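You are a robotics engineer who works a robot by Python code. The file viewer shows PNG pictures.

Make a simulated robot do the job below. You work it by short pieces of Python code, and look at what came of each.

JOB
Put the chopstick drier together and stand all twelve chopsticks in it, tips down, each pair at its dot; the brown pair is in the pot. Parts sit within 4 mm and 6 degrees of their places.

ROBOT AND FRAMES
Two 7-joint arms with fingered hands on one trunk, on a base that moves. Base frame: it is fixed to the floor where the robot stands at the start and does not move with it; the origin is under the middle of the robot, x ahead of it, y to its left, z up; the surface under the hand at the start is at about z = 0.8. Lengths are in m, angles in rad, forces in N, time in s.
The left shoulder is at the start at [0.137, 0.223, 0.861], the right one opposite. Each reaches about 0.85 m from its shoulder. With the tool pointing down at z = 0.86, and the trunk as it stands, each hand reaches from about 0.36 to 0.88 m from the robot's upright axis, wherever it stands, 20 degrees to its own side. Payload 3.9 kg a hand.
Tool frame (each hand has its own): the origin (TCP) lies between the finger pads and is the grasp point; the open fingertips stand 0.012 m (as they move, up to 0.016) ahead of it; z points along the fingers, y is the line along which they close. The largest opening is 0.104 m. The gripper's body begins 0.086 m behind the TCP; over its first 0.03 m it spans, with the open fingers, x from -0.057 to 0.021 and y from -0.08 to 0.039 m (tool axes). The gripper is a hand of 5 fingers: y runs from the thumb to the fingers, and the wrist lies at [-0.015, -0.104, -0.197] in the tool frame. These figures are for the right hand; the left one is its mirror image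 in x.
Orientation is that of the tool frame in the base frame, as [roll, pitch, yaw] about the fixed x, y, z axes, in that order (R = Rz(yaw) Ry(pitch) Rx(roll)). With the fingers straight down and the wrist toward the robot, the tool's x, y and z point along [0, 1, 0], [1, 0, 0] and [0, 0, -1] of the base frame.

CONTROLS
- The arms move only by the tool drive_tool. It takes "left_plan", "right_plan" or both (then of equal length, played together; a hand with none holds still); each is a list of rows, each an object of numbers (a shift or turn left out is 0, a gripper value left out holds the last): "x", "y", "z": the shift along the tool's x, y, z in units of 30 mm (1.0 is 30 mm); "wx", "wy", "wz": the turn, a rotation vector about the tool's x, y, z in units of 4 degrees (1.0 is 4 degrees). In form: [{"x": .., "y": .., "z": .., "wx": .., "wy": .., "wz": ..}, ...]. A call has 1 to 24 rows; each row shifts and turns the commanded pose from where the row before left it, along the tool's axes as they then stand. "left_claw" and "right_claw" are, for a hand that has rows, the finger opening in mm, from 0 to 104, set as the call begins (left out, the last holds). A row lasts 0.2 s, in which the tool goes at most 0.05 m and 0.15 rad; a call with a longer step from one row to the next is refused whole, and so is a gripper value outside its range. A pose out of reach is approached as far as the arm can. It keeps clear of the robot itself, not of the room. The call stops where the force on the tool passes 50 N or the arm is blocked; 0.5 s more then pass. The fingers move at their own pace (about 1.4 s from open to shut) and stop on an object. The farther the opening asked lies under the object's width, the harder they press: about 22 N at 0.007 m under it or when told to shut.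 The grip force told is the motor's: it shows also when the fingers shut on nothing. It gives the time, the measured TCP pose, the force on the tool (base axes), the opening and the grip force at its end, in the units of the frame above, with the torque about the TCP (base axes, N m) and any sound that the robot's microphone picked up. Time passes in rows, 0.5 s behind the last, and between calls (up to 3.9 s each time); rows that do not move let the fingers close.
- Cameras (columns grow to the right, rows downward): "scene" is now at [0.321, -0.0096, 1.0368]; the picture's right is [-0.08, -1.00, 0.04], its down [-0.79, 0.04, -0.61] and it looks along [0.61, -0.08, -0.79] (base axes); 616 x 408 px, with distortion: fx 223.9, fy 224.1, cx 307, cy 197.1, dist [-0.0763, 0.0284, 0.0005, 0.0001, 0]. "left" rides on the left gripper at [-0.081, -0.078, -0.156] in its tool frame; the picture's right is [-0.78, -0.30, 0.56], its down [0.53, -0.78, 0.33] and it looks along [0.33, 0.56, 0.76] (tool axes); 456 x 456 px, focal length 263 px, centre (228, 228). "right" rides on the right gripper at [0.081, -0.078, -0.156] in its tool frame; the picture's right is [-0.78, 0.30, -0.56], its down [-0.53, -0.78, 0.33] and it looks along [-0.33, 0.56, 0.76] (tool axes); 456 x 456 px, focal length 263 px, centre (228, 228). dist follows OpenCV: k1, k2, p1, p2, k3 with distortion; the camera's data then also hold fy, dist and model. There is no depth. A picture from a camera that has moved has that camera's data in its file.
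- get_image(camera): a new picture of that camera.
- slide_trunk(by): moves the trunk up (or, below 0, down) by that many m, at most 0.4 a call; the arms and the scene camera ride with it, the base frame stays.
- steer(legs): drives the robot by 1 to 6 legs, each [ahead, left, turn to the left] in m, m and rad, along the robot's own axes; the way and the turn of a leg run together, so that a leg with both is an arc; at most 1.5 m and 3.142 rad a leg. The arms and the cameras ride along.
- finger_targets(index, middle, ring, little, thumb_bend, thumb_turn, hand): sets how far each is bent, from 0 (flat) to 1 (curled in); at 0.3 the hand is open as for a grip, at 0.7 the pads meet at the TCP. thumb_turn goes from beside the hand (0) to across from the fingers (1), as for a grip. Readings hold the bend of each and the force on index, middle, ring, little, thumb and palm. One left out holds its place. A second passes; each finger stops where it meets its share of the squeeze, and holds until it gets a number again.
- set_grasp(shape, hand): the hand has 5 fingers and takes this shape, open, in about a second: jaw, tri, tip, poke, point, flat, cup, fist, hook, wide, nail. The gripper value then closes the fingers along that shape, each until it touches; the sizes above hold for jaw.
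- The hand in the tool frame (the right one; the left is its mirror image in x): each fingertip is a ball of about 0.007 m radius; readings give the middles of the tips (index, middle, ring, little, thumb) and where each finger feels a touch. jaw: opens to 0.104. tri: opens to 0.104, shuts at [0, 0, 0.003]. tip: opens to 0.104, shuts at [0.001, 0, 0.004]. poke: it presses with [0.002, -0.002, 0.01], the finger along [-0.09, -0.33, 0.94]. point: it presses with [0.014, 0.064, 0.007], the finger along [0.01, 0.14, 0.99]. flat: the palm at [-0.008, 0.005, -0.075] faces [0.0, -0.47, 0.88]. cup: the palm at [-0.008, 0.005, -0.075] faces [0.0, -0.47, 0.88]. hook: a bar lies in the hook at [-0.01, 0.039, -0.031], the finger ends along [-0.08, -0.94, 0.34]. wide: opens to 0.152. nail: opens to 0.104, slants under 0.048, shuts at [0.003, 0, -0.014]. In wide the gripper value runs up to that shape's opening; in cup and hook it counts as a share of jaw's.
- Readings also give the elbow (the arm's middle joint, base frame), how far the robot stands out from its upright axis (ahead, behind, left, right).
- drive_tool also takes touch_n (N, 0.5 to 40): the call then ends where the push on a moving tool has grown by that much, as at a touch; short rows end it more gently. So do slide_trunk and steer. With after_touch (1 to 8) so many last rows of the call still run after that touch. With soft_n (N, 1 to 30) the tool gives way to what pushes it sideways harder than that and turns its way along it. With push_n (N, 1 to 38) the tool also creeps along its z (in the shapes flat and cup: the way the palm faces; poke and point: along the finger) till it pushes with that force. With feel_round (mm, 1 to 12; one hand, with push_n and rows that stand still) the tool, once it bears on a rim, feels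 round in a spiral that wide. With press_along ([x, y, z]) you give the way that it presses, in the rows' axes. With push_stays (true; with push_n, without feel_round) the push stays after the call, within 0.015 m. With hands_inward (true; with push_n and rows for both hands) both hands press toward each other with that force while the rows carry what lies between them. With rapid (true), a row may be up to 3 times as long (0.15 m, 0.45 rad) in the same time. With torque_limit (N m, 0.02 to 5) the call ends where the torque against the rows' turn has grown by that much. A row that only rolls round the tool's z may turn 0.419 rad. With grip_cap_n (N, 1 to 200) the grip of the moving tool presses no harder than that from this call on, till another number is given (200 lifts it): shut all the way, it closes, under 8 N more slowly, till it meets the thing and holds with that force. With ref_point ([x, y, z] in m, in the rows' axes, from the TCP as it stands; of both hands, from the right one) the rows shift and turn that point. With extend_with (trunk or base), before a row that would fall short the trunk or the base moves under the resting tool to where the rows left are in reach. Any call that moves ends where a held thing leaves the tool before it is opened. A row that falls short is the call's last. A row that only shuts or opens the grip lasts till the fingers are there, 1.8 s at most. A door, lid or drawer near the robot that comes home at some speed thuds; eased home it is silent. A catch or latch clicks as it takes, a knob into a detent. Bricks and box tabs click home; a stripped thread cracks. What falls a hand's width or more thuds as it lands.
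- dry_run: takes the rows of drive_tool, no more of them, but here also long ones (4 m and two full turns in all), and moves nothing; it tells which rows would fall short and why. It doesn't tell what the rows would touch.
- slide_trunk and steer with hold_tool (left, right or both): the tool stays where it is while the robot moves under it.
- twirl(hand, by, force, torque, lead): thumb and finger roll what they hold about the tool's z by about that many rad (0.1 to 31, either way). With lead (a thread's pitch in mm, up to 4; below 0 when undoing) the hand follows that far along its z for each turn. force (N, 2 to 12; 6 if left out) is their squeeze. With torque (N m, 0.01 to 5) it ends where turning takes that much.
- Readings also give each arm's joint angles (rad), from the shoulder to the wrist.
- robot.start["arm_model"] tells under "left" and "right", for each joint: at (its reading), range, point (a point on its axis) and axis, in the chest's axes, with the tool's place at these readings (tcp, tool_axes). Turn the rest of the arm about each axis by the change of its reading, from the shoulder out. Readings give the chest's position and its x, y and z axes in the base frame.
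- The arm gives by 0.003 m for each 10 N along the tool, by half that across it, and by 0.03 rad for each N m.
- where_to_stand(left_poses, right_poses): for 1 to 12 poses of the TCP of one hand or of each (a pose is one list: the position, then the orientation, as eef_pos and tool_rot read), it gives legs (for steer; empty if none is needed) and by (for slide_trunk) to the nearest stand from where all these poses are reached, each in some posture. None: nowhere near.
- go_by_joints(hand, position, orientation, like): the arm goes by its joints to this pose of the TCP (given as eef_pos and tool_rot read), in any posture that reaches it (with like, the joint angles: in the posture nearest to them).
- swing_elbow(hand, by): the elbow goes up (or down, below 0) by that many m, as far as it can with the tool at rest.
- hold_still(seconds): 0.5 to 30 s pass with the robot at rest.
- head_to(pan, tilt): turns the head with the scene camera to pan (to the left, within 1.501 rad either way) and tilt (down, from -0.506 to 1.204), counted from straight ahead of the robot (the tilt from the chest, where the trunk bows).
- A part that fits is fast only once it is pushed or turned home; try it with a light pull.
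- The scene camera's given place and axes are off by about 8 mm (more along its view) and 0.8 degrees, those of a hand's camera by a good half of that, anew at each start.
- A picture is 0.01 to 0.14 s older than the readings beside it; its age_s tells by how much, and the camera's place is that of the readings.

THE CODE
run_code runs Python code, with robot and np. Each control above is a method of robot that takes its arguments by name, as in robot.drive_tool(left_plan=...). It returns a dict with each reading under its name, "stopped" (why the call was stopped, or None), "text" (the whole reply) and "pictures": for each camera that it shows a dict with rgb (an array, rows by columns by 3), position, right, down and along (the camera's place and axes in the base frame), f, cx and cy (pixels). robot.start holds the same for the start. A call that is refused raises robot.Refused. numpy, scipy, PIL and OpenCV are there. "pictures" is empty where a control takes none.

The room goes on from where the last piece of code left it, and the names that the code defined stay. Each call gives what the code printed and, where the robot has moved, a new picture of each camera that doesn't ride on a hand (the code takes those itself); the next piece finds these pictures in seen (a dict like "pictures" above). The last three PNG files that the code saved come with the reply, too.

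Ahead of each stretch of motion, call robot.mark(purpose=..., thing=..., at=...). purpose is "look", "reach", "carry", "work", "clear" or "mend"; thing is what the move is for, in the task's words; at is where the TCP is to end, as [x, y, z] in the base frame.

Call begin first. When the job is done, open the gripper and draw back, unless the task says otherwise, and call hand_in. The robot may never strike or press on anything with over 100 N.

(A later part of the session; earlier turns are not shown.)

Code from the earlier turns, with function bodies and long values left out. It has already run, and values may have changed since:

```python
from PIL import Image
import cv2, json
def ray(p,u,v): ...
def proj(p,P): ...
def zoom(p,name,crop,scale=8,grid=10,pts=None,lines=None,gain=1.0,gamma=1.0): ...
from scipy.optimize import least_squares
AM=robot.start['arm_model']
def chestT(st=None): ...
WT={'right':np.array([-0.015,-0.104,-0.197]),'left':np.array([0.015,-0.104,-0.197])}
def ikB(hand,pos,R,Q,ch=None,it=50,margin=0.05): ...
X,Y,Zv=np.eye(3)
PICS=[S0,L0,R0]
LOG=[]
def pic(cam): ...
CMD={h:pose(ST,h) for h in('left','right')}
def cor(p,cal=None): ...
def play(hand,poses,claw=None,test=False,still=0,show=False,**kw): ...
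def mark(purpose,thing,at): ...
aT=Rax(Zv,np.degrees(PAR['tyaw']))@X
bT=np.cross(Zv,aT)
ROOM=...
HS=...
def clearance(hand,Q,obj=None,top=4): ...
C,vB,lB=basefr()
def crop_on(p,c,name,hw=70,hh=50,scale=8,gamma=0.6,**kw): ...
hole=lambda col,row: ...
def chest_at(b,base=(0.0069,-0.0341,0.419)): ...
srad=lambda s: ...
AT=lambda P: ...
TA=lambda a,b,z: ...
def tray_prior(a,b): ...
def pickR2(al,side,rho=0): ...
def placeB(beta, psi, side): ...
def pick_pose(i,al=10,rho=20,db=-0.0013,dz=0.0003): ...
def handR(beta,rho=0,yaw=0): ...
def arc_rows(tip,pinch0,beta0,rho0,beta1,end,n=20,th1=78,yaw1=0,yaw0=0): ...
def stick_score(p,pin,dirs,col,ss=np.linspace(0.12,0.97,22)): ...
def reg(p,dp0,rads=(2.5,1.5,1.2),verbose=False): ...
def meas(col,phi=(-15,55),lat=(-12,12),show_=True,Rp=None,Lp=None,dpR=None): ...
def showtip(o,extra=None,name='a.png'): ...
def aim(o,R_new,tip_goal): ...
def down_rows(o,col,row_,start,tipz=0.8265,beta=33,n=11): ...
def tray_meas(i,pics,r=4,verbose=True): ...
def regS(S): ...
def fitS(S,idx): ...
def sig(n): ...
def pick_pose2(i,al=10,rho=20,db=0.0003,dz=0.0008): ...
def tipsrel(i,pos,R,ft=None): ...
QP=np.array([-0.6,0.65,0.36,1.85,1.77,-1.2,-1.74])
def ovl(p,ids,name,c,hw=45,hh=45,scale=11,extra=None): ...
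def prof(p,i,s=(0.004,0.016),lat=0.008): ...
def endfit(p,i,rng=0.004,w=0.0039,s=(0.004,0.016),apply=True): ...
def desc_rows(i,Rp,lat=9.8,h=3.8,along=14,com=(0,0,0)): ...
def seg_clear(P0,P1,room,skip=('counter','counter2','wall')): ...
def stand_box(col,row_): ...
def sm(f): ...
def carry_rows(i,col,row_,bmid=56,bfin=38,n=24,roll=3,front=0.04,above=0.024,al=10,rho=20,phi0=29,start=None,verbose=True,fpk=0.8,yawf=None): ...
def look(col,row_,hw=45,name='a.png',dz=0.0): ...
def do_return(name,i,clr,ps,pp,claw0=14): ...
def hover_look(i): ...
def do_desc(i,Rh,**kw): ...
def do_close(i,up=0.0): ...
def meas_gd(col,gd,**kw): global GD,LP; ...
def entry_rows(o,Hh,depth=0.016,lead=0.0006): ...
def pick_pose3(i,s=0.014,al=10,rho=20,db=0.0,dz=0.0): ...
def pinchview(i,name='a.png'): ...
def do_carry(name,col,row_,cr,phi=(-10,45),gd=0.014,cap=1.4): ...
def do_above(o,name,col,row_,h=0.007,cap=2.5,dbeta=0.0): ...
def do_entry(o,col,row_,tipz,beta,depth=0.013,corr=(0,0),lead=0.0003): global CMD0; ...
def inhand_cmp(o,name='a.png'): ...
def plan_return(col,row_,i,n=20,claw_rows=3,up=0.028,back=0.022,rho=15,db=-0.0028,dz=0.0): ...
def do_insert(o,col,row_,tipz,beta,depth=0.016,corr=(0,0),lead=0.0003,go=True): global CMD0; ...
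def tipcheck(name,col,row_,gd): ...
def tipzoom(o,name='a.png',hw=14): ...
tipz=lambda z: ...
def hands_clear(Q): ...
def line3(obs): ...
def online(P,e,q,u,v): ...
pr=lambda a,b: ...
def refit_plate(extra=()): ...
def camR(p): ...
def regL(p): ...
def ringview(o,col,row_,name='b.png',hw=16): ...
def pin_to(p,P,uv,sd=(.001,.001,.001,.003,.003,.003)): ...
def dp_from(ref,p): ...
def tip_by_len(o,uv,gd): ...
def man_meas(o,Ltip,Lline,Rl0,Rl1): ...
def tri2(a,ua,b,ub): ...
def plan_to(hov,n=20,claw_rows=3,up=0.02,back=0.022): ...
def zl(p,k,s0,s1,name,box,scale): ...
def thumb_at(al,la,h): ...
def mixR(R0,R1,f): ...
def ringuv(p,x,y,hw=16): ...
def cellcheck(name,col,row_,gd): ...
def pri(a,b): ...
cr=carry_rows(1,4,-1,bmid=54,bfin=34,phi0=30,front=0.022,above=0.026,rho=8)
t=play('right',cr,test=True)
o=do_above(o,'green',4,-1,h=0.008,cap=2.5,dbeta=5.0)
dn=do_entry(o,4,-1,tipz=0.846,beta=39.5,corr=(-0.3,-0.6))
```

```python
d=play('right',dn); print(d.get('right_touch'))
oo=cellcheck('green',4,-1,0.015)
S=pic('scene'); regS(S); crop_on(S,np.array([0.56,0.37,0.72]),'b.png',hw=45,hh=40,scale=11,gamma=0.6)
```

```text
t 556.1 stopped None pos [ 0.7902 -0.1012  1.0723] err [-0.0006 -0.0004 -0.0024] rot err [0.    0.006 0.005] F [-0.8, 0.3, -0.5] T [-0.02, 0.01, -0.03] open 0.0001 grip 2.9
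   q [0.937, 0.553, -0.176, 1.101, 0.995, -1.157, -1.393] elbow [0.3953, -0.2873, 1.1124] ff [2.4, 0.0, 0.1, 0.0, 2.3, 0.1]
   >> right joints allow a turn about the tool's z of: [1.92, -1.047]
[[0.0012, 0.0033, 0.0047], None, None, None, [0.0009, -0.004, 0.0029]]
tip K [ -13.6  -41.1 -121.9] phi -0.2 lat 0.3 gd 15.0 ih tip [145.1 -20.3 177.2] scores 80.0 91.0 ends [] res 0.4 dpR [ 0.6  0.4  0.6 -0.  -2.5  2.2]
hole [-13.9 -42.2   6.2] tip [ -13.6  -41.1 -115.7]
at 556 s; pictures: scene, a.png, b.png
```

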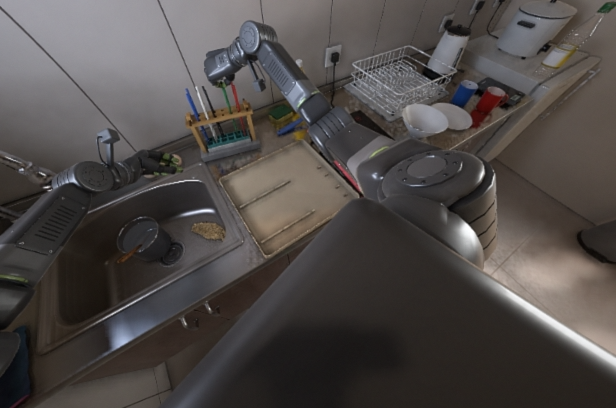

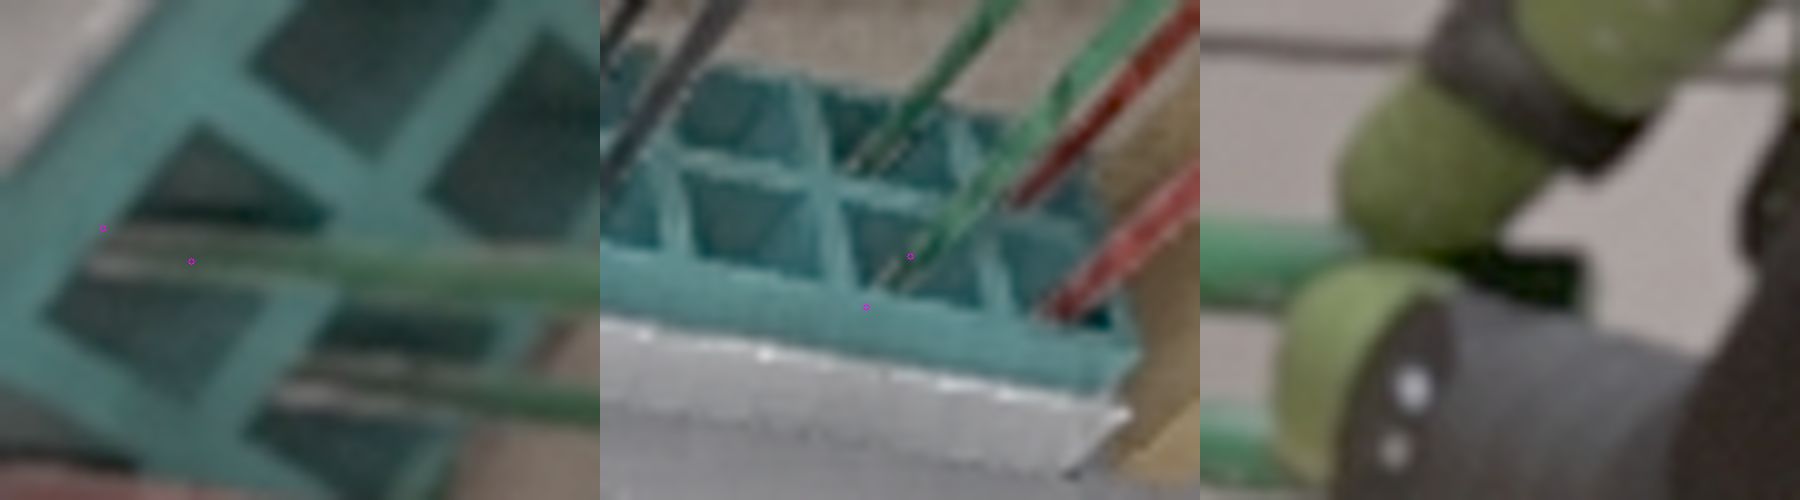

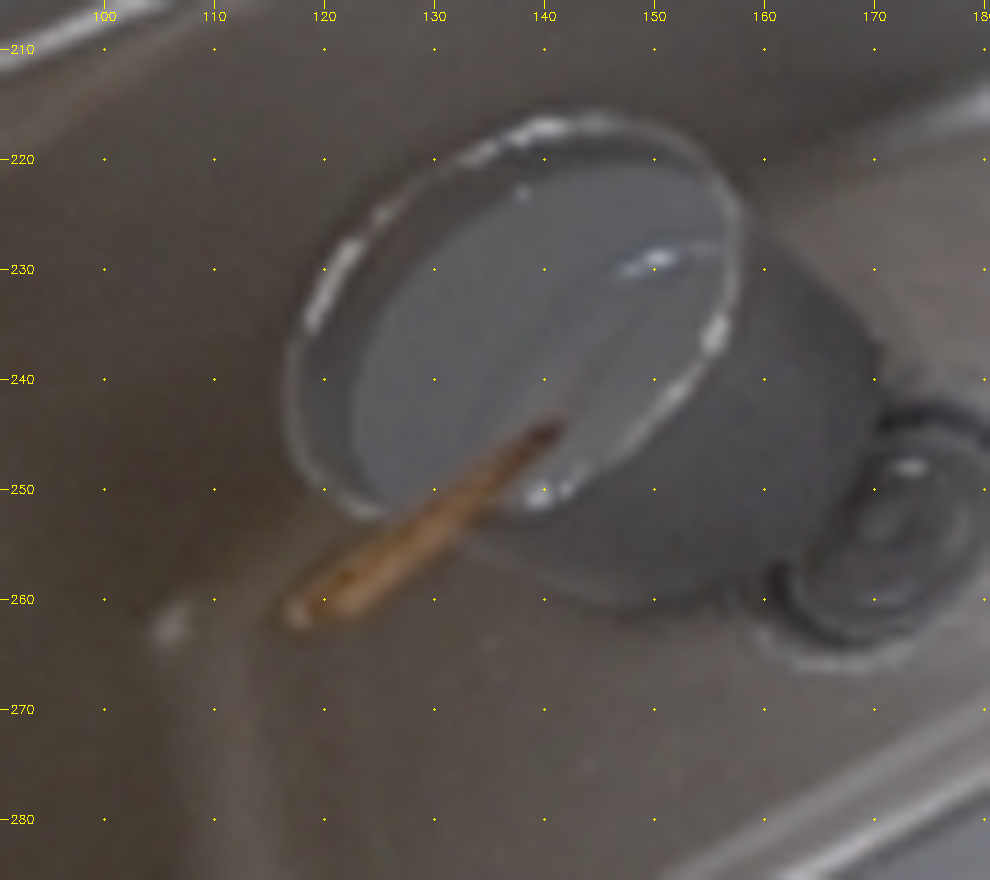

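```python
Pb=np.array([0.495,0.39,0.772]); cand=[]
for k,p in enumerate(PICS):
    try: c=cor(p)
    except Exception: continue
    w=(Pb-c['position'])@camR(c).T
    if w[2]<=0.05: continue
    uv=proj(c,Pb)[0]; h,wd=p['rgb'].shape[:2]
    if 8<uv[0]<wd-8 and 8<uv[1]<h-8 and np.hypot(*w[:2])/w[2]<1.7: cand.append((k,p['cam'],np.array(p['position']).round(2),uv.round(0),round(np.linalg.norm(w),2),p['st'].get('time') if 'st' in p else None))
print(len(PICS),len(cand))
last=None
for c_ in cand:
    key=(c_[1],tuple((c_[2]/0.04).round()))
    if key!=last: print(c_)
    last=key
```

```text
427 121
(1, 'left', array([0.43, 0.08, 1.26]), array([233., 365.]), np.float64(0.58), 0.0)
(3, 'scene', array([ 0.18, -0.01,  1.27]), array([126., 299.]), np.float64(0.72), 2.4)
(4, 'left', array([0.43, 0.08, 1.41]), array([267., 361.]), np.float64(0.71), 2.4)
(6, 'scene', array([0.13, 0.04, 1.22]), array([291.,  79.]), np.float64(0.69), 3.9)
(8, 'left', array([0.35, 0.3 , 1.41]), array([361., 266.]), np.float64(0.66), 8.1)
(31, 'right', array([ 0.37, -0.41,  1.07]), array([317.,  96.]), np.float64(0.85), 41.8)
(33, 'right', array([ 0.37, -0.41,  1.02]), array([330.,  83.]), np.float64(0.84), 44.1)
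(35, 'right', array([ 0.38, -0.44,  1.  ]), array([303., 111.]), np.float64(0.86), 47.9)
(37, 'right', array([ 0.38, -0.44,  1.07]), array([284., 127.]), np.float64(0.88), 50.9)
(49, 'right', array([ 0.37, -0.38,  1.05]), array([302., 114.]), np.float64(0.82), 72.4)
(50, 'right', array([ 0.37, -0.4 ,  1.  ]), array([306., 111.]), np.float64(0.82), 76.0)
(51, 'right', array([ 0.37, -0.4 ,  1.07]), array([289., 128.]), np.float64(0.85), 77.7)
(53, 'right', array([ 0.28, -0.42,  0.9 ]), array([221.,  92.]), np.float64(0.84), 80.5)
(55, 'right', array([ 0.38, -0.39,  1.01]), array([351.,  99.]), np.float64(0.82), 83.4)
(56, 'right', array([ 0.38, -0.39,  1.08]), array([329., 116.]), np.float64(0.84), 86.2)
(64, 'right', array([ 0.4 , -0.33,  1.06]), array([307.,  97.]), np.float64(0.78), 104.2)
(66, 'right', array([ 0.4 , -0.33,  1.  ]), array([328.,  77.]), np.float64(0.75), 107.3)
(80, 'left', array([0.35, 0.3 , 1.41]), array([360., 267.]), np.float64(0.66), 125.7)
(83, 'right', array([ 0.44, -0.4 ,  1.05]), array([383.,  14.]), np.float64(0.83), 134.4)
(86, 'right', array([ 0.43, -0.42,  1.  ]), array([388.,  22.]), np.float64(0.84), 138.4)
(88, 'right', array([ 0.72, -0.13,  1.04]), array([318., 269.]), np.float64(0.63), 145.9)
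(92, 'right', array([ 0.75, -0.14,  1.05]), array([324., 291.]), np.float64(0.64), 149.2)
(94, 'right', array([ 0.79, -0.14,  1.05]), array([341., 294.]), np.float64(0.66), 151.6)
(126, 'right', array([ 0.79, -0.29,  1.08]), array([206., 330.]), np.float64(0.79), 204.0)
(128, 'right', array([ 0.81, -0.3 ,  1.06]), array([219., 315.]), np.float64(0.8), 205.5)
(143, 'right', array([ 0.82, -0.29,  1.06]), array([222., 318.]), np.float64(0.81), 211.3)
(145, 'right', array([ 0.81, -0.3 ,  1.05]), array([221., 311.]), np.float64(0.8), 213.5)
(147, 'right', array([ 0.81, -0.29,  1.06]), array([216., 322.]), np.float64(0.8), 216.4)
(149, 'left', array([0.37, 0.21, 1.41]), array([319., 276.]), np.float64(0.67), 217.9)
(151, 'right', array([ 0.81, -0.29,  1.06]), array([216., 322.]), np.float64(0.8), 223.1)
(156, 'right', array([ 0.84, -0.29,  1.06]), array([217., 319.]), np.float64(0.81), 227.8)
(158, 'right', array([ 0.79, -0.29,  1.06]), array([204., 314.]), np.float64(0.79), 230.5)
(160, 'right', array([ 0.83, -0.29,  1.08]), array([217., 314.]), np.float64(0.82), 233.4)
(165, 'right', array([ 0.27, -0.36,  0.95]), array([270., 167.]), np.float64(0.8), 254.1)
(168, 'right', array([ 0.27, -0.36,  0.93]), array([277., 163.]), np.float64(0.8), 255.4)
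(174, 'right', array([ 0.27, -0.36,  0.95]), array([269., 167.]), np.float64(0.8), 258.9)
(197, 'right', array([ 0.28, -0.36,  0.93]), array([289., 182.]), np.float64(0.79), 283.1)
(206, 'right', array([ 0.27, -0.32,  0.95]), array([270., 172.]), np.float64(0.77), 304.0)
(208, 'right', array([ 0.26, -0.33,  0.93]), array([277., 168.]), np.float64(0.76), 305.4)
(232, 'right', array([ 0.26, -0.3 ,  0.95]), array([272., 175.]), np.float64(0.75), 329.9)
(234, 'right', array([ 0.26, -0.3 ,  0.93]), array([278., 172.]), np.float64(0.74), 331.3)
(238, 'right', array([ 0.32, -0.25,  1.11]), array([254., 129.]), np.float64(0.74), 335.3)
(243, 'right', array([ 0.41, -0.27,  0.97]), array([304., 136.]), np.float64(0.7), 337.6)
(246, 'right', array([ 0.36, -0.28,  0.96]), array([301., 105.]), np.float64(0.71), 342.6)
(248, 'right', array([ 0.27, -0.3 ,  0.95]), array([320., 141.]), np.float64(0.75), 345.8)
(259, 'right', array([ 0.26, -0.28,  0.96]), array([288., 169.]), np.float64(0.73), 365.9)
(261, 'right', array([ 0.26, -0.28,  0.94]), array([294., 164.]), np.float64(0.72), 367.4)
(273, 'right', array([ 0.26, -0.26,  0.96]), array([286., 173.]), np.float64(0.71), 386.4)
(275, 'right', array([ 0.26, -0.26,  0.94]), array([294., 167.]), np.float64(0.7), 387.8)
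(287, 'right', array([ 0.25, -0.24,  0.96]), array([287., 176.]), np.float64(0.69), 407.6)
(289, 'right', array([ 0.25, -0.23,  0.94]), array([296., 172.]), np.float64(0.69), 409.5)
(297, 'right', array([ 0.56, -0.05,  1.34]), array([113., 143.]), np.float64(0.71), 419.5)
(299, 'right', array([ 0.58, -0.05,  1.31]), array([110., 128.]), np.float64(0.69), 421.2)
(308, 'right', array([ 0.51, -0.11,  0.96]), array([185.,  53.]), np.float64(0.53), 428.4)
(314, 'right', array([ 0.51, -0.12,  0.94]), array([195.,  43.]), np.float64(0.53), 439.3)
(318, 'right', array([ 0.36, -0.24,  0.95]), array([284., 133.]), np.float64(0.66), 443.7)
(326, 'scene', array([ 0.07, -0.07,  1.45]), array([120., 261.]), np.float64(0.93), 447.7)
(330, 'right', array([ 0.46, -0.16,  0.96]), array([230.,  44.]), np.float64(0.58), 450.3)
(331, 'right', array([ 0.36, -0.13,  0.99]), array([226.,  76.]), np.float64(0.58), 453.7)
(333, 'right', array([ 0.36, -0.13,  0.97]), array([236.,  65.]), np.float64(0.57), 455.3)
(353, 'right', array([ 0.42, -0.28,  0.99]), array([292.,  88.]), np.float64(0.7), 474.5)
(354, 'scene', array([ 0.07, -0.07,  1.45]), array([120., 261.]), np.float64(0.93), 474.5)
(356, 'right', array([ 0.57, -0.24,  0.96]), array([256.,  10.]), np.float64(0.66), 479.1)
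(357, 'scene', array([ 0.07, -0.07,  1.45]), array([120., 261.]), np.float64(0.93), 479.1)
(359, 'right', array([ 0.56, -0.24,  0.97]), array([252.,  16.]), np.float64(0.66), 480.1)
(361, 'right', array([ 0.23, -0.16,  0.97]), array([288., 135.]), np.float64(0.63), 483.9)
(371, 'scene', array([ 0.07, -0.07,  1.45]), array([120., 261.]), np.float64(0.93), 493.0)
(386, 'right', array([ 0.29, -0.1 ,  0.98]), array([237., 105.]), np.float64(0.57), 508.1)
(388, 'scene', array([ 0.07, -0.07,  1.45]), array([120., 261.]), np.float64(0.93), 508.1)
(389, 'right', array([ 0.29, -0.11,  0.97]), array([241., 100.]), np.float64(0.57), 510.0)
(392, 'right', array([ 0.19, -0.09,  0.97]), array([278., 136.]), np.float64(0.6), 513.5)
(393, 'scene', array([ 0.07, -0.07,  1.45]), array([120., 261.]), np.float64(0.93), 513.5)
(394, 'right', array([ 0.2 , -0.09,  0.96]), array([276., 131.]), np.float64(0.59), 514.4)
(395, 'right', array([ 0.22, -0.09,  0.96]), array([268., 123.]), np.float64(0.58), 516.3)
(408, 'scene', array([ 0.07, -0.07,  1.45]), array([120., 261.]), np.float64(0.93), 529.0)
(409, 'right', array([ 0.24, -0.11,  0.98]), array([261., 118.]), np.float64(0.59), 536.3)
(426, 'scene', array([ 0.07, -0.07,  1.45]), array([120., 261.]), np.float64(0.93), 556.1)
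at 556 s; pictures: none, as the robot has not moved
```

```python
Pm=np.array([0.53,0.378,0.742]); ims=[]
for k in (1,3,6,8,80,149,297,299,88,94,238,426):
    p=PICS[k]; c=cor(p); uv=proj(c,Pm)[0]; hw=28; h,wd=p['rgb'].shape[:2]; u0=int(np.clip(uv[0]-hw,0,wd-2*hw)); v0=int(np.clip(uv[1]-hw,0,h-2*hw))
    im=zoom(c,None,(u0,v0,u0+2*hw,v0+2*hw),8,grid=0,gamma=0.55); cv2.putText(im,'%d %s %d,%d'%(k,p['cam'],u0,v0),(5,18),0,0.6,(255,255,0),1); ims.append(im)
Image.fromarray(np.vstack([np.hstack(ims[:3]),np.hstack(ims[3:6])])).save('a.png')
Image.fromarray(np.vstack([np.hstack(ims[6:9]),np.hstack(ims[9:12])])).save('b.png')
```

```text
at 556 s; pictures: a.png, b.png
```

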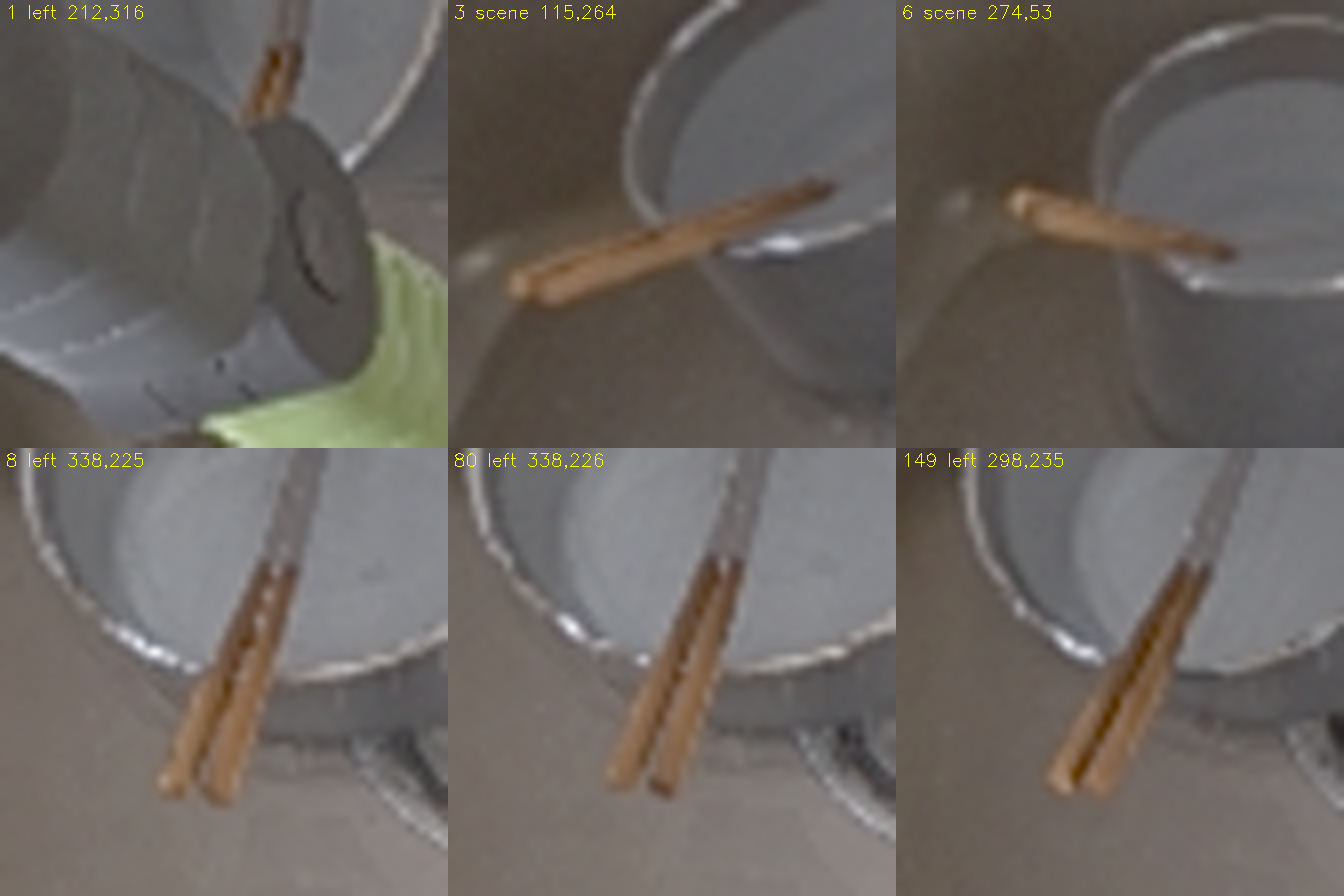

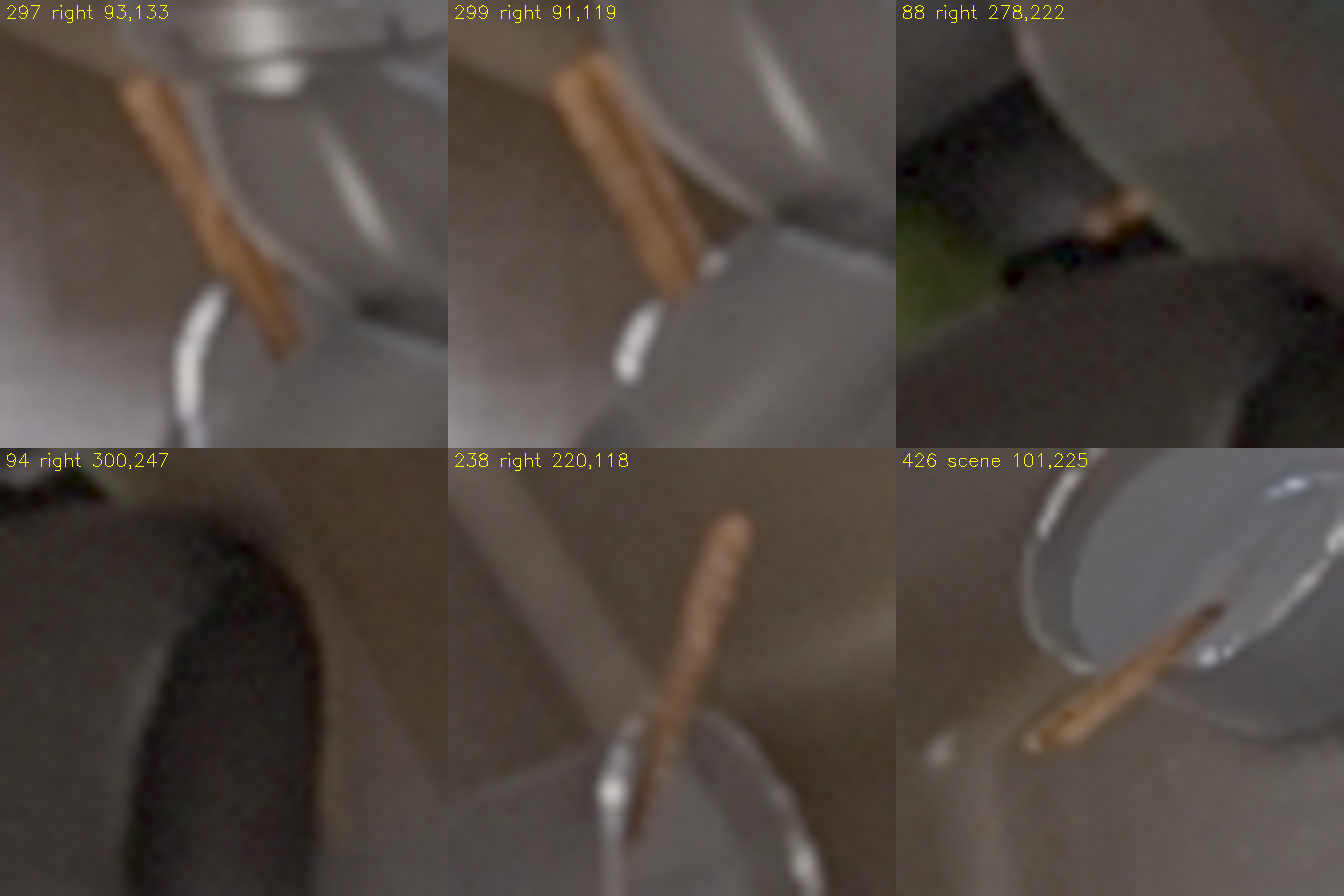

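```python
def triN(obs):
    A_=np.zeros((3,3)); b_=np.zeros(3); rs=[]
    for k,uv in obs:
        o_,d_=ray(cor(PICS[k]),*uv); M=np.eye(3)-np.outer(d_,d_); A_+=M; b_+=M@o_; rs.append((o_,M))
    P=np.linalg.solve(A_,b_); return P,[round(float(np.linalg.norm(M@(P-o_))*1e3),1) for o_,M in rs]
EL,r1=triN([(8,(359.4,266.6)),(80,(359.3,267.0)),(149,(318.3,276.3)),(3,(123.5,299.3)),(299,(109.3,126.6)),(6,(289,77.5)),(426,(117.7,261.3))])
ER,r2=triN([(8,(365.0,267.5)),(80,(364.5,267.8)),(149,(323.1,276.6)),(3,(127,300.1)),(299,(105.8,129.1)),(238,(255.4,127.1)),(426,(122.3,260.3))])
WL,r3=triN([(8,(370.8,239.3)),(80,(370.4,239.5)),(149,(333.8,249.3)),(3,(161.5,286.5)),(238,(243.3,165.9)),(6,(314.5,84)),(426,(140,244.5))])
WR,r4=triN([(8,(373.5,239.5)),(80,(373.1,239.6)),(149,(335.8,249.6)),(3,(162.5,287.1)),(238,(243.3,165.9)),(6,(315.5,84.3)),(426,(141.2,244.5))])
for n,P,r in(('EL',EL,r1),('ER',ER,r2),('WL',WL,r3),('WR',WR,r4)): print(n,P.round(4),r)
for E_,W_ in((EL,WL),(ER,WR)):
    e=(W_-E_)/np.linalg.norm(W_-E_); print(e.round(3),np.linalg.norm(W_-E_).round(4),'tip',(E_+0.241*e).round(3))
print('sep',(EL-ER).round(4),(WL-WR).round(4))
Image.fromarray(cv2.resize(((PICS[80]['rgb']/255.)**0.7*255).astype(np.uint8),None,fx=2.4,fy=2.4,interpolation=cv2.INTER_CUBIC)).save('a.png')
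zoom(cor(PICS[426]),'b.png',(0,130,300,400),4,grid=20,gamma=0.6)
print(np.array(HS).round(3))
```

```text
EL [0.4931 0.3916 0.7777] [0.4, 0.2, 1.0, 1.0, 2.4, 2.1, 1.2]
ER [0.4902 0.3799 0.7795] [0.8, 1.3, 0.4, 2.1, 3.4, 3.2, 2.1]
WL [0.5762 0.368  0.7001] [0.9, 1.4, 1.1, 2.1, 2.4, 2.1, 1.0]
WR [0.5735 0.3623 0.7033] [1.1, 1.7, 1.1, 2.2, 2.5, 1.8, 0.7]
[ 0.716 -0.203 -0.668] 0.1162 tip [0.666 0.343 0.617]
[ 0.729 -0.154 -0.667] 0.1143 tip [0.666 0.343 0.619]
sep [ 0.0029  0.0117 -0.0018] [ 0.0028  0.0057 -0.0031]
[[ 0.     0.     0.     0.016]
 [ 0.     0.025 -0.03   0.018]
 [ 0.    -0.03  -0.03   0.016]
 [-0.035  0.025 -0.04   0.02 ]
 [-0.017  0.02  -0.08   0.04 ]
 [ 0.    -0.045 -0.07   0.024]
 [-0.015 -0.02  -0.12   0.04 ]
 [-0.015 -0.06  -0.15   0.04 ]
 [ 0.081 -0.078 -0.156  0.03 ]
 [ 0.04  -0.085 -0.17   0.02 ]]
at 556 s; pictures: a.png, b.png
```

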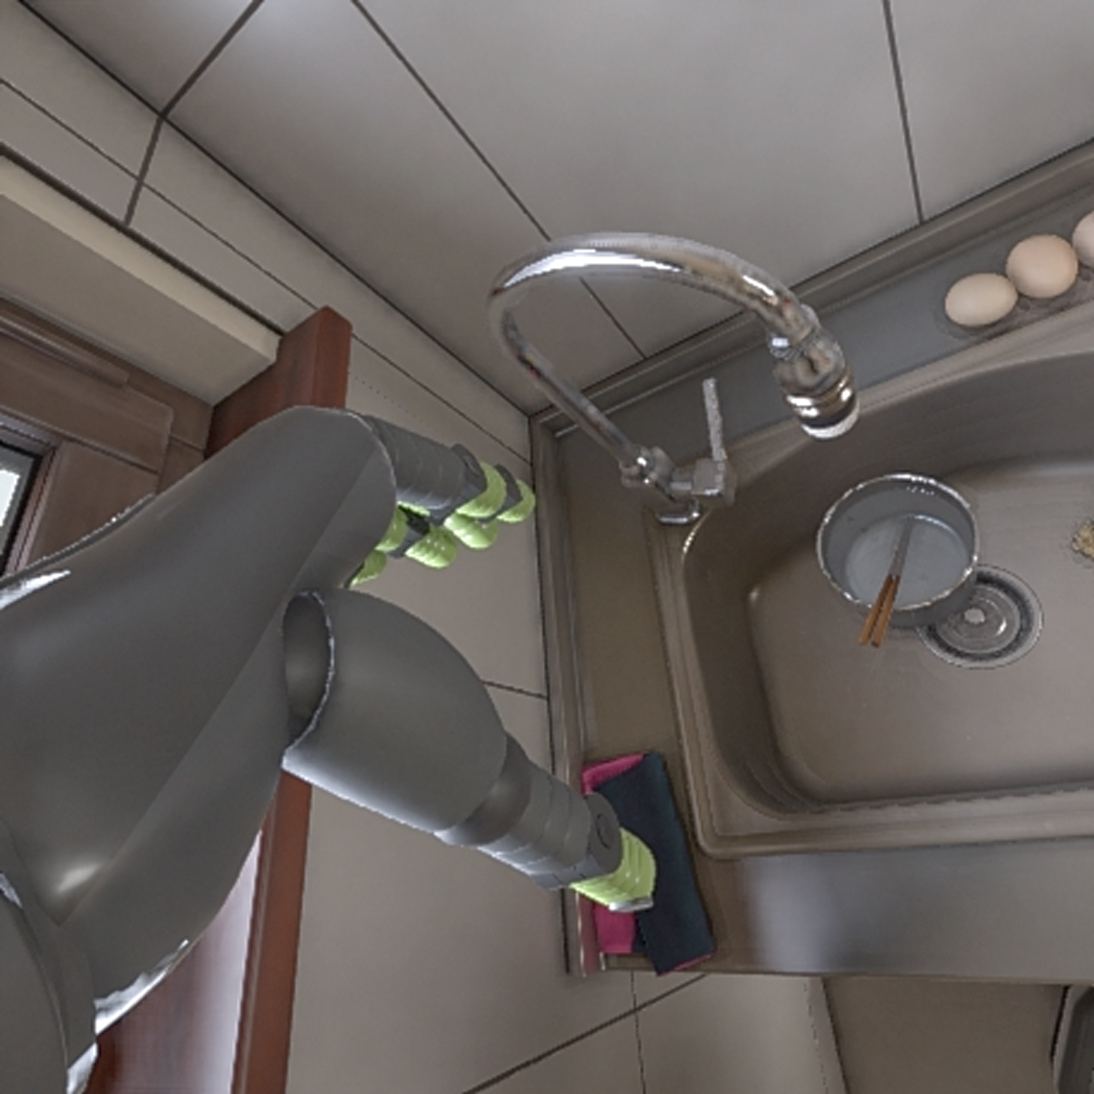

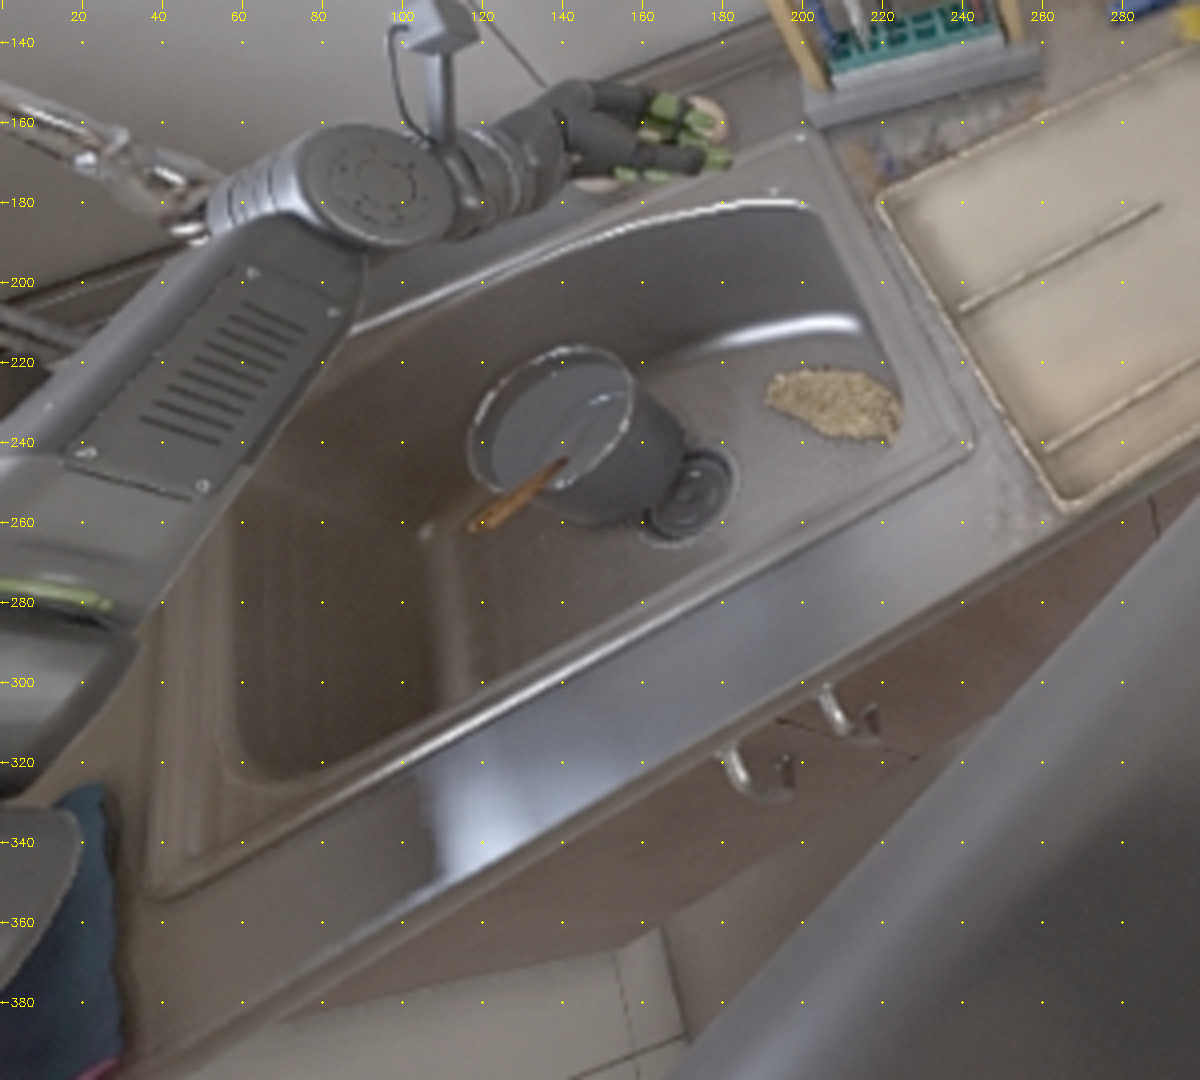

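```python
c=cor(PICS[426])
def onz_(c,uv,z):
    o_,d_=ray(c,*uv); return o_+d_*(z-o_[2])/d_[2]
for nm,uv in [('front',(100,318)),('front',(160,287)),('front',(210,259)),('left',(58,300)),('left',(57,262)),('right',(212,200)),('right',(224,232)),('back',(120,198)),('back',(170,183))]: print(nm,AT(onz_(c,uv,0.80)).round(3))
# pot rim
obs=[(426,uv) for uv in[(116.7,241),(119,234),(125,225),(133.5,219.5),(143,216.5),(153,219),(157.3,225),(155.7,236),(149,244),(140,250.5),(124,252),(118.5,248)]]+[(80,((x+.5)/2.4-.5,(y+.5)/2.4-.5)) for x,y in[(819,545),(830,510),(860,483),(900,475),(945,484),(972,515),(976,555),(958,590),(915,609),(850,598),(826,572)]]
def rr(x): return [np.linalg.norm(onz_(cor(PICS[k]),uv,x[2])[:2]-x[:2])-x[3] for k,uv in obs]
s=least_squares(rr,[0.62,0.35,0.72,0.07]); POT=s.x; print('pot',POT.round(4),np.abs(s.fun).max().round(4))
for E_,W_ in((EL,WL),(ER,WR)):
    e=(W_-E_)/np.linalg.norm(W_-E_); ss=np.linspace(0,0.12,121); r=np.linalg.norm((E_+ss[:,None]*e)[:,:2]-POT[:2],axis=1); i=np.abs(r-POT[3]).argmin(); print('rim crossing s',ss[i],(E_+ss[i]*e).round(4))
P1,_=triN([(80,(830/2.4,425/2.4)),(426,(47,187))]); print('spout end',P1.round(3),_)
print(np.array(WT['right']),QP)
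```

```text
front [0.389 0.368 0.8  ]
front [0.384 0.21  0.8  ]
front [0.385 0.058 0.8  ]
left [0.501 0.461 0.8  ]
left [0.627 0.464 0.8  ]
right [ 0.584 -0.021  0.8  ]
right [ 0.446 -0.012  0.8  ]
back [0.776 0.265 0.8  ]
back [0.743 0.089 0.8  ]
pot [0.604  0.3576 0.73   0.0712] 0.003
rim crossing s 0.06 [0.536  0.3794 0.7376]
rim crossing s 0.06 [0.5339 0.3706 0.7395]
spout end [0.558 0.351 1.065] [5.1, 5.1]
[-0.015 -0.104 -0.197] [-0.6   0.65  0.36  1.85  1.77 -1.2  -1.74]
at 556 s; pictures: none, as the robot has not moved
```

```python
RT=np.c_[aT,bT,Zv]
def abox(a0,a1,b0,b1,z0,z1): return (RT.copy(),TA((a0+a1)/2,(b0+b1)/2,(z0+z1)/2),np.array([(a1-a0)/2,(b1-b0)/2,(z1-z0)/2]))
ROOM0=dict(ROOM); ROOM['s4f']=stand_box(4,-1)
ROOM.pop('counter'); ROOM.pop('spout'); ROOM.pop('arc')
ROOM.update(counter=abox(0.29,0.95,-1.5,-0.015,0,0.825),rail=abox(0.29,0.39,-0.02,0.7,0,0.803),sleft=abox(0.29,0.95,0.46,0.7,0,0.803),sback=abox(0.74,0.95,-0.02,0.7,0,0.84),sfloor=abox(0.29,0.95,-0.02,0.7,0,0.615),
  pot=(np.eye(3),np.array([0.604,0.3576,0.67]),np.array([0.068,0.068,0.06])),spout=(np.eye(3),np.array([0.58,0.355,1.10]),np.array([0.045,0.028,0.10])),arc=(RT.copy(),np.array([0.62,0.45,1.18]),np.array([0.06,0.11,0.05])),side=(np.eye(3),np.array([0.2,0.75,1.0]),np.array([0.8,0.1,1.0])))
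TIPB=np.array([0.666,0.343,0.618]); BR=[[ER,ER+0.241*(TIPB-ER)/np.linalg.norm(TIPB-ER)],[EL,EL+0.241*(TIPB-EL)/np.linalg.norm(TIPB-EL)]]
def bframe(k):
    A,B=BR[k]; e=(B-A)/np.linalg.norm(B-A); lf=np.cross(Zv,e); lf/=np.linalg.norm(lf); return A,e,lf,np.cross(e,lf)
def bgrasp(k,rho,al,s=0.015):
    A,e,lf,up=bframe(k); y=np.cos(np.radians(rho))*lf+np.sin(np.radians(rho))*up; w=np.cross(e,y); z=np.cos(np.radians(al))*e+np.sin(np.radians(al))*w; R=np.c_[np.cross(y,z),y,z]
    return A+s*e-R@np.array([0.0008,0,0.0037]),R
def spheresC(hand,Q,ch):
    global chestT
    c0=chestT; chestT=lambda st=None:ch
    try: return clearance(hand,Q,None,2)
    finally: chestT=c0
rg=np.array(AM['right']['range']); rng=np.random.default_rng(0)
for b in (0.08,0.0,-0.06):
    ch=chest_at(b)
    for rho in(-60,-75,-90,-110,-130):
        for al in(25,40):
            p,R=bgrasp(0,rho,al); Q0=np.array([0.9,0.2,-0.3,0.9,0.8,-1.0,-0.8])+rng.normal(0,0.6,(60,7))
            Q,e_,pts=ikB('right',p,R,np.clip(Q0,rg[:,0],rg[:,1]),ch); ok=(e_<1e-3)&(Q[:,5]<0)
            if not ok.any(): print(b,rho,al,'none',e_.min().round(3)); continue
            Q=Q[ok]; pts=pts[ok]; i=np.linalg.norm(Q-np.array([0.9,0.3,-0.3,1.0,0.8,-1.1,-1.0]),axis=1).argmin()
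            print(b,rho,al,Q[i].round(2),'elbow',pts[i,3].round(2),'wr',pts[i,5].round(2),spheresC('right',Q[i],ch))
```

```text
0.08 -60 25 none 0.005
0.08 -60 40 [ 0.85 -0.27 -1.05  0.78  0.17 -0.63 -1.49] elbow [ 0.28 -0.04  0.95] wr [0.37 0.25 0.9 ] [(0.009, 'rail', 'hand8', 0), (0.04, 'pot', 'hand0', 0)]
0.08 -75 25 none 0.017
0.08 -75 40 [ 0.95 -0.3  -1.02  0.69  0.52 -0.77 -1.91] elbow [ 0.3  -0.03  0.97] wr [0.4  0.26 0.93] [(0.034, 'rail', 'hand6', 0), (0.04, 'pot', 'hand0', 0)]
0.08 -90 25 none 0.042
0.08 -90 40 none 0.002
0.08 -110 25 none 0.068
0.08 -110 40 none 0.035
0.08 -130 25 none 0.102
0.08 -130 40 none 0.076
0.0 -60 25 [ 1.11 -0.3  -1.02  1.06  0.26 -1.19 -1.32] elbow [ 0.34 -0.01  0.88] wr [0.38 0.29 0.94] [(-0.003, 'counter', 'upper1.00', 0), (0.017, 'rail', 'hand8', 0)]
0.0 -60 40 [ 1.02 -0.16 -1.08  1.25  0.19 -1.   -1.4 ] elbow [ 0.35 -0.05  0.85] wr [0.37 0.25 0.9 ] [(-0.035, 'counter', 'upper1.00', 0), (0.009, 'rail', 'hand8', 0)]
0.0 -75 25 [ 1.22 -0.33 -1.03  0.92  0.49 -1.27 -1.58] elbow [0.35 0.01 0.91] wr [0.4  0.3  0.96] [(0.028, 'counter', 'upper1.00', 0), (0.04, 'pot', 'hand0', 0)]
0.0 -75 40 [ 1.13 -0.16 -1.08  1.17  0.49 -1.11 -1.69] elbow [ 0.37 -0.04  0.88] wr [0.4  0.26 0.93] [(-0.007, 'counter', 'upper1.00', 0), (0.034, 'rail', 'hand6', 0)]
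0.0 -90 25 [ 1.52 -0.35 -1.48  0.69  1.14 -1.19 -1.74] elbow [0.36 0.03 0.99] wr [0.42 0.32 0.97] [(0.04, 'pot', 'hand0', 0), (0.043, 'rail', 'hand4', 0)]
0.0 -90 40 [ 1.2  -0.23 -1.    1.02  0.67 -1.26 -2.  ] elbow [ 0.37 -0.02  0.9 ] wr [0.43 0.27 0.96] [(0.018, 'counter', 'upper1.00', 0), (0.04, 'pot', 'hand0', 0)]
0.0 -110 25 none 0.039
0.0 -110 40 [ 1.45 -0.35 -1.19  0.6   1.09 -1.34 -2.35] elbow [0.36 0.02 0.98] wr [0.46 0.31 0.98] [(0.032, 'spout', 'fore1.00', 0), (0.04, 'pot', 'hand0', 0)]
0.0 -130 25 none 0.072
0.0 -130 40 none 0.043
-0.06 -60 25 [ 1.31 -0.27 -1.03  1.27  0.33 -1.41 -1.25] elbow [0.38 0.   0.83] wr [0.38 0.29 0.94] [(-0.055, 'counter', 'upper1.00', 0), (-0.019, 'rail', 'upper1.00', 0)]
-0.06 -60 40 [ 1.2  -0.15 -1.07  1.46  0.24 -1.23 -1.36] elbow [ 0.39 -0.04  0.8 ] wr [0.37 0.25 0.9 ] [(-0.09, 'counter', 'upper1.00', 0), (-0.029, 'rail', 'fore0.25', 0)]
-0.06 -75 25 [ 1.4  -0.3  -1.01  1.15  0.53 -1.49 -1.49] elbow [0.39 0.02 0.86] wr [0.4  0.3  0.96] [(-0.028, 'counter', 'upper1.00', 0), (-0.002, 'rail', 'upper1.00', 0)]
-0.06 -75 40 [ 1.3  -0.15 -1.04  1.38  0.51 -1.33 -1.61] elbow [ 0.41 -0.03  0.82] wr [0.4  0.26 0.93] [(-0.062, 'counter', 'upper1.00', 0), (0.001, 'rail', 'fore0.25', 0)]
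-0.06 -90 25 [ 1.5  -0.35 -1.01  0.96  0.69 -1.56 -1.74] elbow [0.39 0.03 0.89] wr [0.42 0.32 0.97] [(0.004, 'counter', 'upper1.00', 0), (0.026, 'rail', 'upper1.00', 0)]
-0.06 -90 40 [ 1.39 -0.2  -1.    1.23  0.71 -1.45 -1.87] elbow [ 0.41 -0.01  0.85] wr [0.43 0.27 0.96] [(-0.035, 'counter', 'upper1.00', 0), (0.009, 'rail', 'upper1.00', 0)]
-0.06 -110 25 none 0.015
-0.06 -110 40 [ 1.51 -0.33 -0.9   0.91  0.82 -1.63 -2.25] elbow [0.39 0.03 0.89] wr [0.46 0.31 0.98] [(0.006, 'counter', 'upper1.00', 0), (0.029, 'rail', 'upper1.00', 0)]
-0.06 -130 25 none 0.058
-0.06 -130 40 none 0.02
at 556 s; pictures: none, as the robot has not moved
```

```python
def bestq(p,R,ch,qref,n=40):
    Q0=np.array(qref)+rng.normal(0,0.45,(n,7)); Q,e_,pts=ikB('right',p,R,np.clip(Q0,rg[:,0],rg[:,1]),ch,it=35); ok=(e_<1e-3)&(Q[:,5]<0)
    if not ok.any(): return None,None,e_.min()
    Q=Q[ok]; pts=pts[ok]; i=np.linalg.norm(Q-np.array(qref),axis=1).argmin(); return Q[i],pts[i],0
Hb=hole(3,1); RI=handR(38,8,-np.degrees(np.arctan2(aT@lB,aT@vB))); print(RI.round(2),CMD['right'][1].round(2),Hb)
RI=CMD['right'][1]
for db_,hd in((0.095,0.42),(0.095,0.6),(0.15,0.42),(0.15,0.6),(0.2,0.42),(0.2,0.6)):
    xy=np.array([0.0069,-0.0341])+db_*bT[:2]
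    for b in(0.198,0.12,0.06):
        ch=chest_at(b,(xy[0],xy[1],hd)); out=[]
        for p,R,qr in((*bgrasp(0,-85,35),[0.8,0.2,-0.5,1.0,0.8,-1.1,-1.6]),(*bgrasp(1,-85,35),[0.8,0.2,-0.5,1.0,0.8,-1.1,-1.6]),(Hb+[0,0,0.24],RI,[1.2,0.6,-0.2,1.1,1,-1.4,-1.2]),(Hb+[0.005,0,0.105],RI,[1.0,0.6,-0.2,1.1,1,-1.2,-1.3])):
            q,pts,e_=bestq(p,R,ch,qr); out.append('none %.3f'%e_ if q is None else np.array2string(q,precision=1).replace(' ',',').replace(',,',',')+' ez%.2f'%pts[3,2])
        print(db_,hd,b,' | '.join(out))
```

```text
[[-0.78  0.08  0.62]
 [ 0.15  0.99  0.06]
 [-0.61  0.14 -0.78]] [[-0.77  0.07  0.64]
 [ 0.11  0.99  0.02]
 [-0.63  0.09 -0.77]] [ 0.8212 -0.0762  0.966 ]
0.095 0.42 0.198 [,0.8,-0.2,-0.9,0.6,0.6,-0.8,-2.2] ez1.05 | [,0.8,-0.3,-0.9,0.4,0.5,-0.7,-2.1] ez1.07 | [,1.4,0.6,-0.2,0.6,1.,-1.3,-1.6] ez1.25 | [,1.2,0.6,-0.2,0.6,1.1,-1.1,-1.8] ez1.17
0.095 0.42 0.12 [,0.8,-0.1,-1.,,1.,,0.6,-1.,-2.1] ez0.97 | [,0.9,-0.1,-1.,,0.9,0.5,-1.,-2.,] ez0.98 | [,1.8,0.5,-0.3,0.1,0.9,-1.3,-1.8] ez1.27 | [,1.3,0.6,-0.2,0.6,1.,-1.2,-1.7] ez1.14
0.095 0.42 0.06 [,0.9,-0.,-1.,,1.2,0.6,-1.2,-2.,] ez0.92 | [,0.9,-0.1,-1.,,1.1,0.5,-1.2,-1.9] ez0.92 | none 0.008 | [,1.5,0.6,-0.2,0.7,1.,-1.3,-1.6] ez1.10
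0.095 0.6 0.198 [,0.7,0.1,-0.9,0.9,0.5,-0.9,-2.,] ez1.02 | [,0.7,-0.,-0.9,0.8,0.5,-0.8,-1.9] ez1.03 | [,1.2,0.8,-0.1,0.9,1.1,-1.4,-1.5] ez1.20 | [,0.9,0.8,-0.,,0.9,1.2,-1.2,-1.6] ez1.14
0.095 0.6 0.12 [,0.8,0.1,-0.9,1.2,0.5,-1.1,-1.9] ez0.96 | [,0.8,0.1,-0.9,1.1,0.5,-1.1,-1.8] ez0.96 | [,1.5,0.8,-0.2,0.7,1.,-1.5,-1.5] ez1.19 | [,1.1,0.8,-0.1,0.9,1.1,-1.3,-1.5] ez1.10
0.095 0.6 0.06 [,0.8,0.2,-0.9,1.4,0.6,-1.3,-1.8] ez0.90 | [,0.9,0.1,-0.9,1.3,0.5,-1.3,-1.8] ez0.91 | [,1.8,0.8,-0.3,0.6,0.9,-1.5,-1.5] ez1.18 | [,1.2,0.9,-0.1,0.9,1.1,-1.4,-1.5] ez1.06
0.15 0.42 0.198 [,0.7,0.,-1.,,0.9,0.6,-0.9,-2.2] ez1.02 | [,0.7,-0.1,-1.,,0.8,0.5,-0.8,-2.1] ez1.03 | [,1.6,0.6,-0.2,0.3,1.,-1.3,-1.8] ez1.29 | [,1.3,0.6,-0.1,0.3,1.1,-1.1,-2.,] ez1.21
0.15 0.42 0.12 [,0.8,0.1,-1.,,1.2,0.6,-1.1,-2.,] ez0.95 | [,0.8,0.,-1.,,1.1,0.5,-1.1,-2.,] ez0.96 | none 0.012 | [,1.5,0.6,-0.2,0.3,1.1,-1.2,-1.9] ez1.17
0.15 0.42 0.06 [,0.8,0.1,-0.9,1.4,0.6,-1.3,-2.,] ez0.90 | [,0.9,0.1,-0.9,1.3,0.5,-1.3,-1.9] ez0.90 | none 0.019 | [,1.6,0.6,-0.2,0.4,1.,-1.3,-1.8] ez1.13
0.15 0.6 0.198 [,0.6,0.2,-0.9,1.2,0.5,-0.9,-2.,] ez1.01 | [,0.6,0.2,-0.9,1.1,0.5,-0.9,-1.9] ez1.01 | [,1.3,0.9,-0.1,0.8,1.1,-1.4,-1.6] ez1.22 | [,0.9,0.9,0.,,0.8,1.2,-1.2,-1.8] ez1.15
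0.15 0.6 0.12 [,0.7,0.3,-0.9,1.4,0.6,-1.1,-1.9] ez0.94 | [,0.7,0.2,-0.9,1.3,0.5,-1.1,-1.8] ez0.95 | [,1.6,0.8,-0.2,0.5,1.,-1.5,-1.7] ez1.21 | [,1.1,0.9,-0.1,0.8,1.2,-1.3,-1.7] ez1.11
0.15 0.6 0.06 [,0.8,0.3,-0.9,1.6,0.6,-1.3,-1.9] ez0.89 | [,0.8,0.3,-0.9,1.5,0.5,-1.3,-1.8] ez0.89 | [,2.,,0.8,-0.3,0.3,0.9,-1.5,-1.7] ez1.22 | [,1.3,0.9,-0.1,0.8,1.1,-1.4,-1.6] ez1.08
0.2 0.42 0.198 [,0.6,0.2,-0.9,1.1,0.6,-0.9,-2.2] ez1.01 | [,0.7,0.1,-1.,,1.1,0.6,-0.9,-2.,] ez1.01 | none 0.013 | none 0.012
0.2 0.42 0.12 [,0.7,0.2,-0.9,1.4,0.6,-1.1,-2.1] ez0.95 | [,0.7,0.2,-1.,,1.3,0.6,-1.1,-2.,] ez0.95 | none 0.029 | none 0.012
0.2 0.42 0.06 [,0.8,0.3,-0.9,1.5,0.6,-1.3,-2.,] ez0.90 | [,0.8,0.2,-0.9,1.5,0.6,-1.3,-1.9] ez0.89 | none 0.036 | none 0.008
0.2 0.6 0.198 [,0.5,0.3,-0.9,1.3,0.6,-0.9,-2.,] ez1.00 | [,0.6,0.3,-0.9,1.3,0.5,-0.9,-1.9] ez1.00 | [,1.4,0.9,-0.1,0.5,1.1,-1.4,-1.8] ez1.25 | [,1.,,0.9,0.,,0.5,1.2,-1.2,-1.9] ez1.18
0.2 0.6 0.12 [,0.6,0.4,-0.8,1.5,0.6,-1.1,-1.9] ez0.94 | [,0.6,0.4,-0.9,1.5,0.5,-1.1,-1.9] ez0.94 | none 0.003 | [,1.2,0.9,-0.1,0.5,1.2,-1.3,-1.8] ez1.14
0.2 0.6 0.06 [,0.7,0.5,-0.8,1.7,0.6,-1.3,-1.9] ez0.89 | [,0.7,0.4,-0.8,1.7,0.6,-1.3,-1.8] ez0.89 | none 0.013 | [,1.4,1.,-0.1,0.6,1.1,-1.4,-1.8] ez1.11
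at 556 s; pictures: none, as the robot has not moved
```

```python
so=np.array([L['stands out'] for L in LOG if 'stands out' in L]); print(so.min(0),robot.start['stands out'])
hs=[]
for L in LOG:
    if 'robot x, y, heading' in L:
        h=tuple(np.round(L['robot x, y, heading'],2))
        if not hs or np.abs(np.array(h)-hs[-1]).max()>0.02: hs.append(h); print(L['time'],L['robot x, y, heading'],L['stands out'],L['stopped'])
# pictures that see the floor near the base
cand=[]
for k,p in enumerate(PICS):
    c=cor(p); P=np.array([0.22,-0.05,0.15]); w=(P-c['position'])@camR(c).T
    if w[2]>0.1 and np.abs(w[:2]/w[2]).max()<0.8 and p['cam']!='scene' and c['position']@aT<0.27: cand.append((k,p['cam'],np.round(c['position'],2)))
print(cand[:40])
ims=[((PICS[k]['rgb']/255.)**0.55*255).astype(np.uint8) for k in(392,361)]
Image.fromarray(cv2.resize(np.hstack(ims),None,fx=1.8,fy=1.8,interpolation=cv2.INTER_CUBIC)).save('a.png')
```

```text
[0.577 0.309 0.282 0.359] [0.579, 0.462, 0.447, 0.533]
2.4 [-0.0013, -0.001, -0.002] [0.58, 0.424, 0.43, 0.517] None
6.1 [-0.0069, 0.0613, 0.428] [0.579, 0.424, 0.43, 0.516] None
180.5 [0.0069, -0.0342, 0.419] [0.611, 0.423, 0.431, 0.622] None
[(248, 'right', array([ 0.26, -0.3 ,  0.95]))]
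at 556 s; pictures: a.png
```

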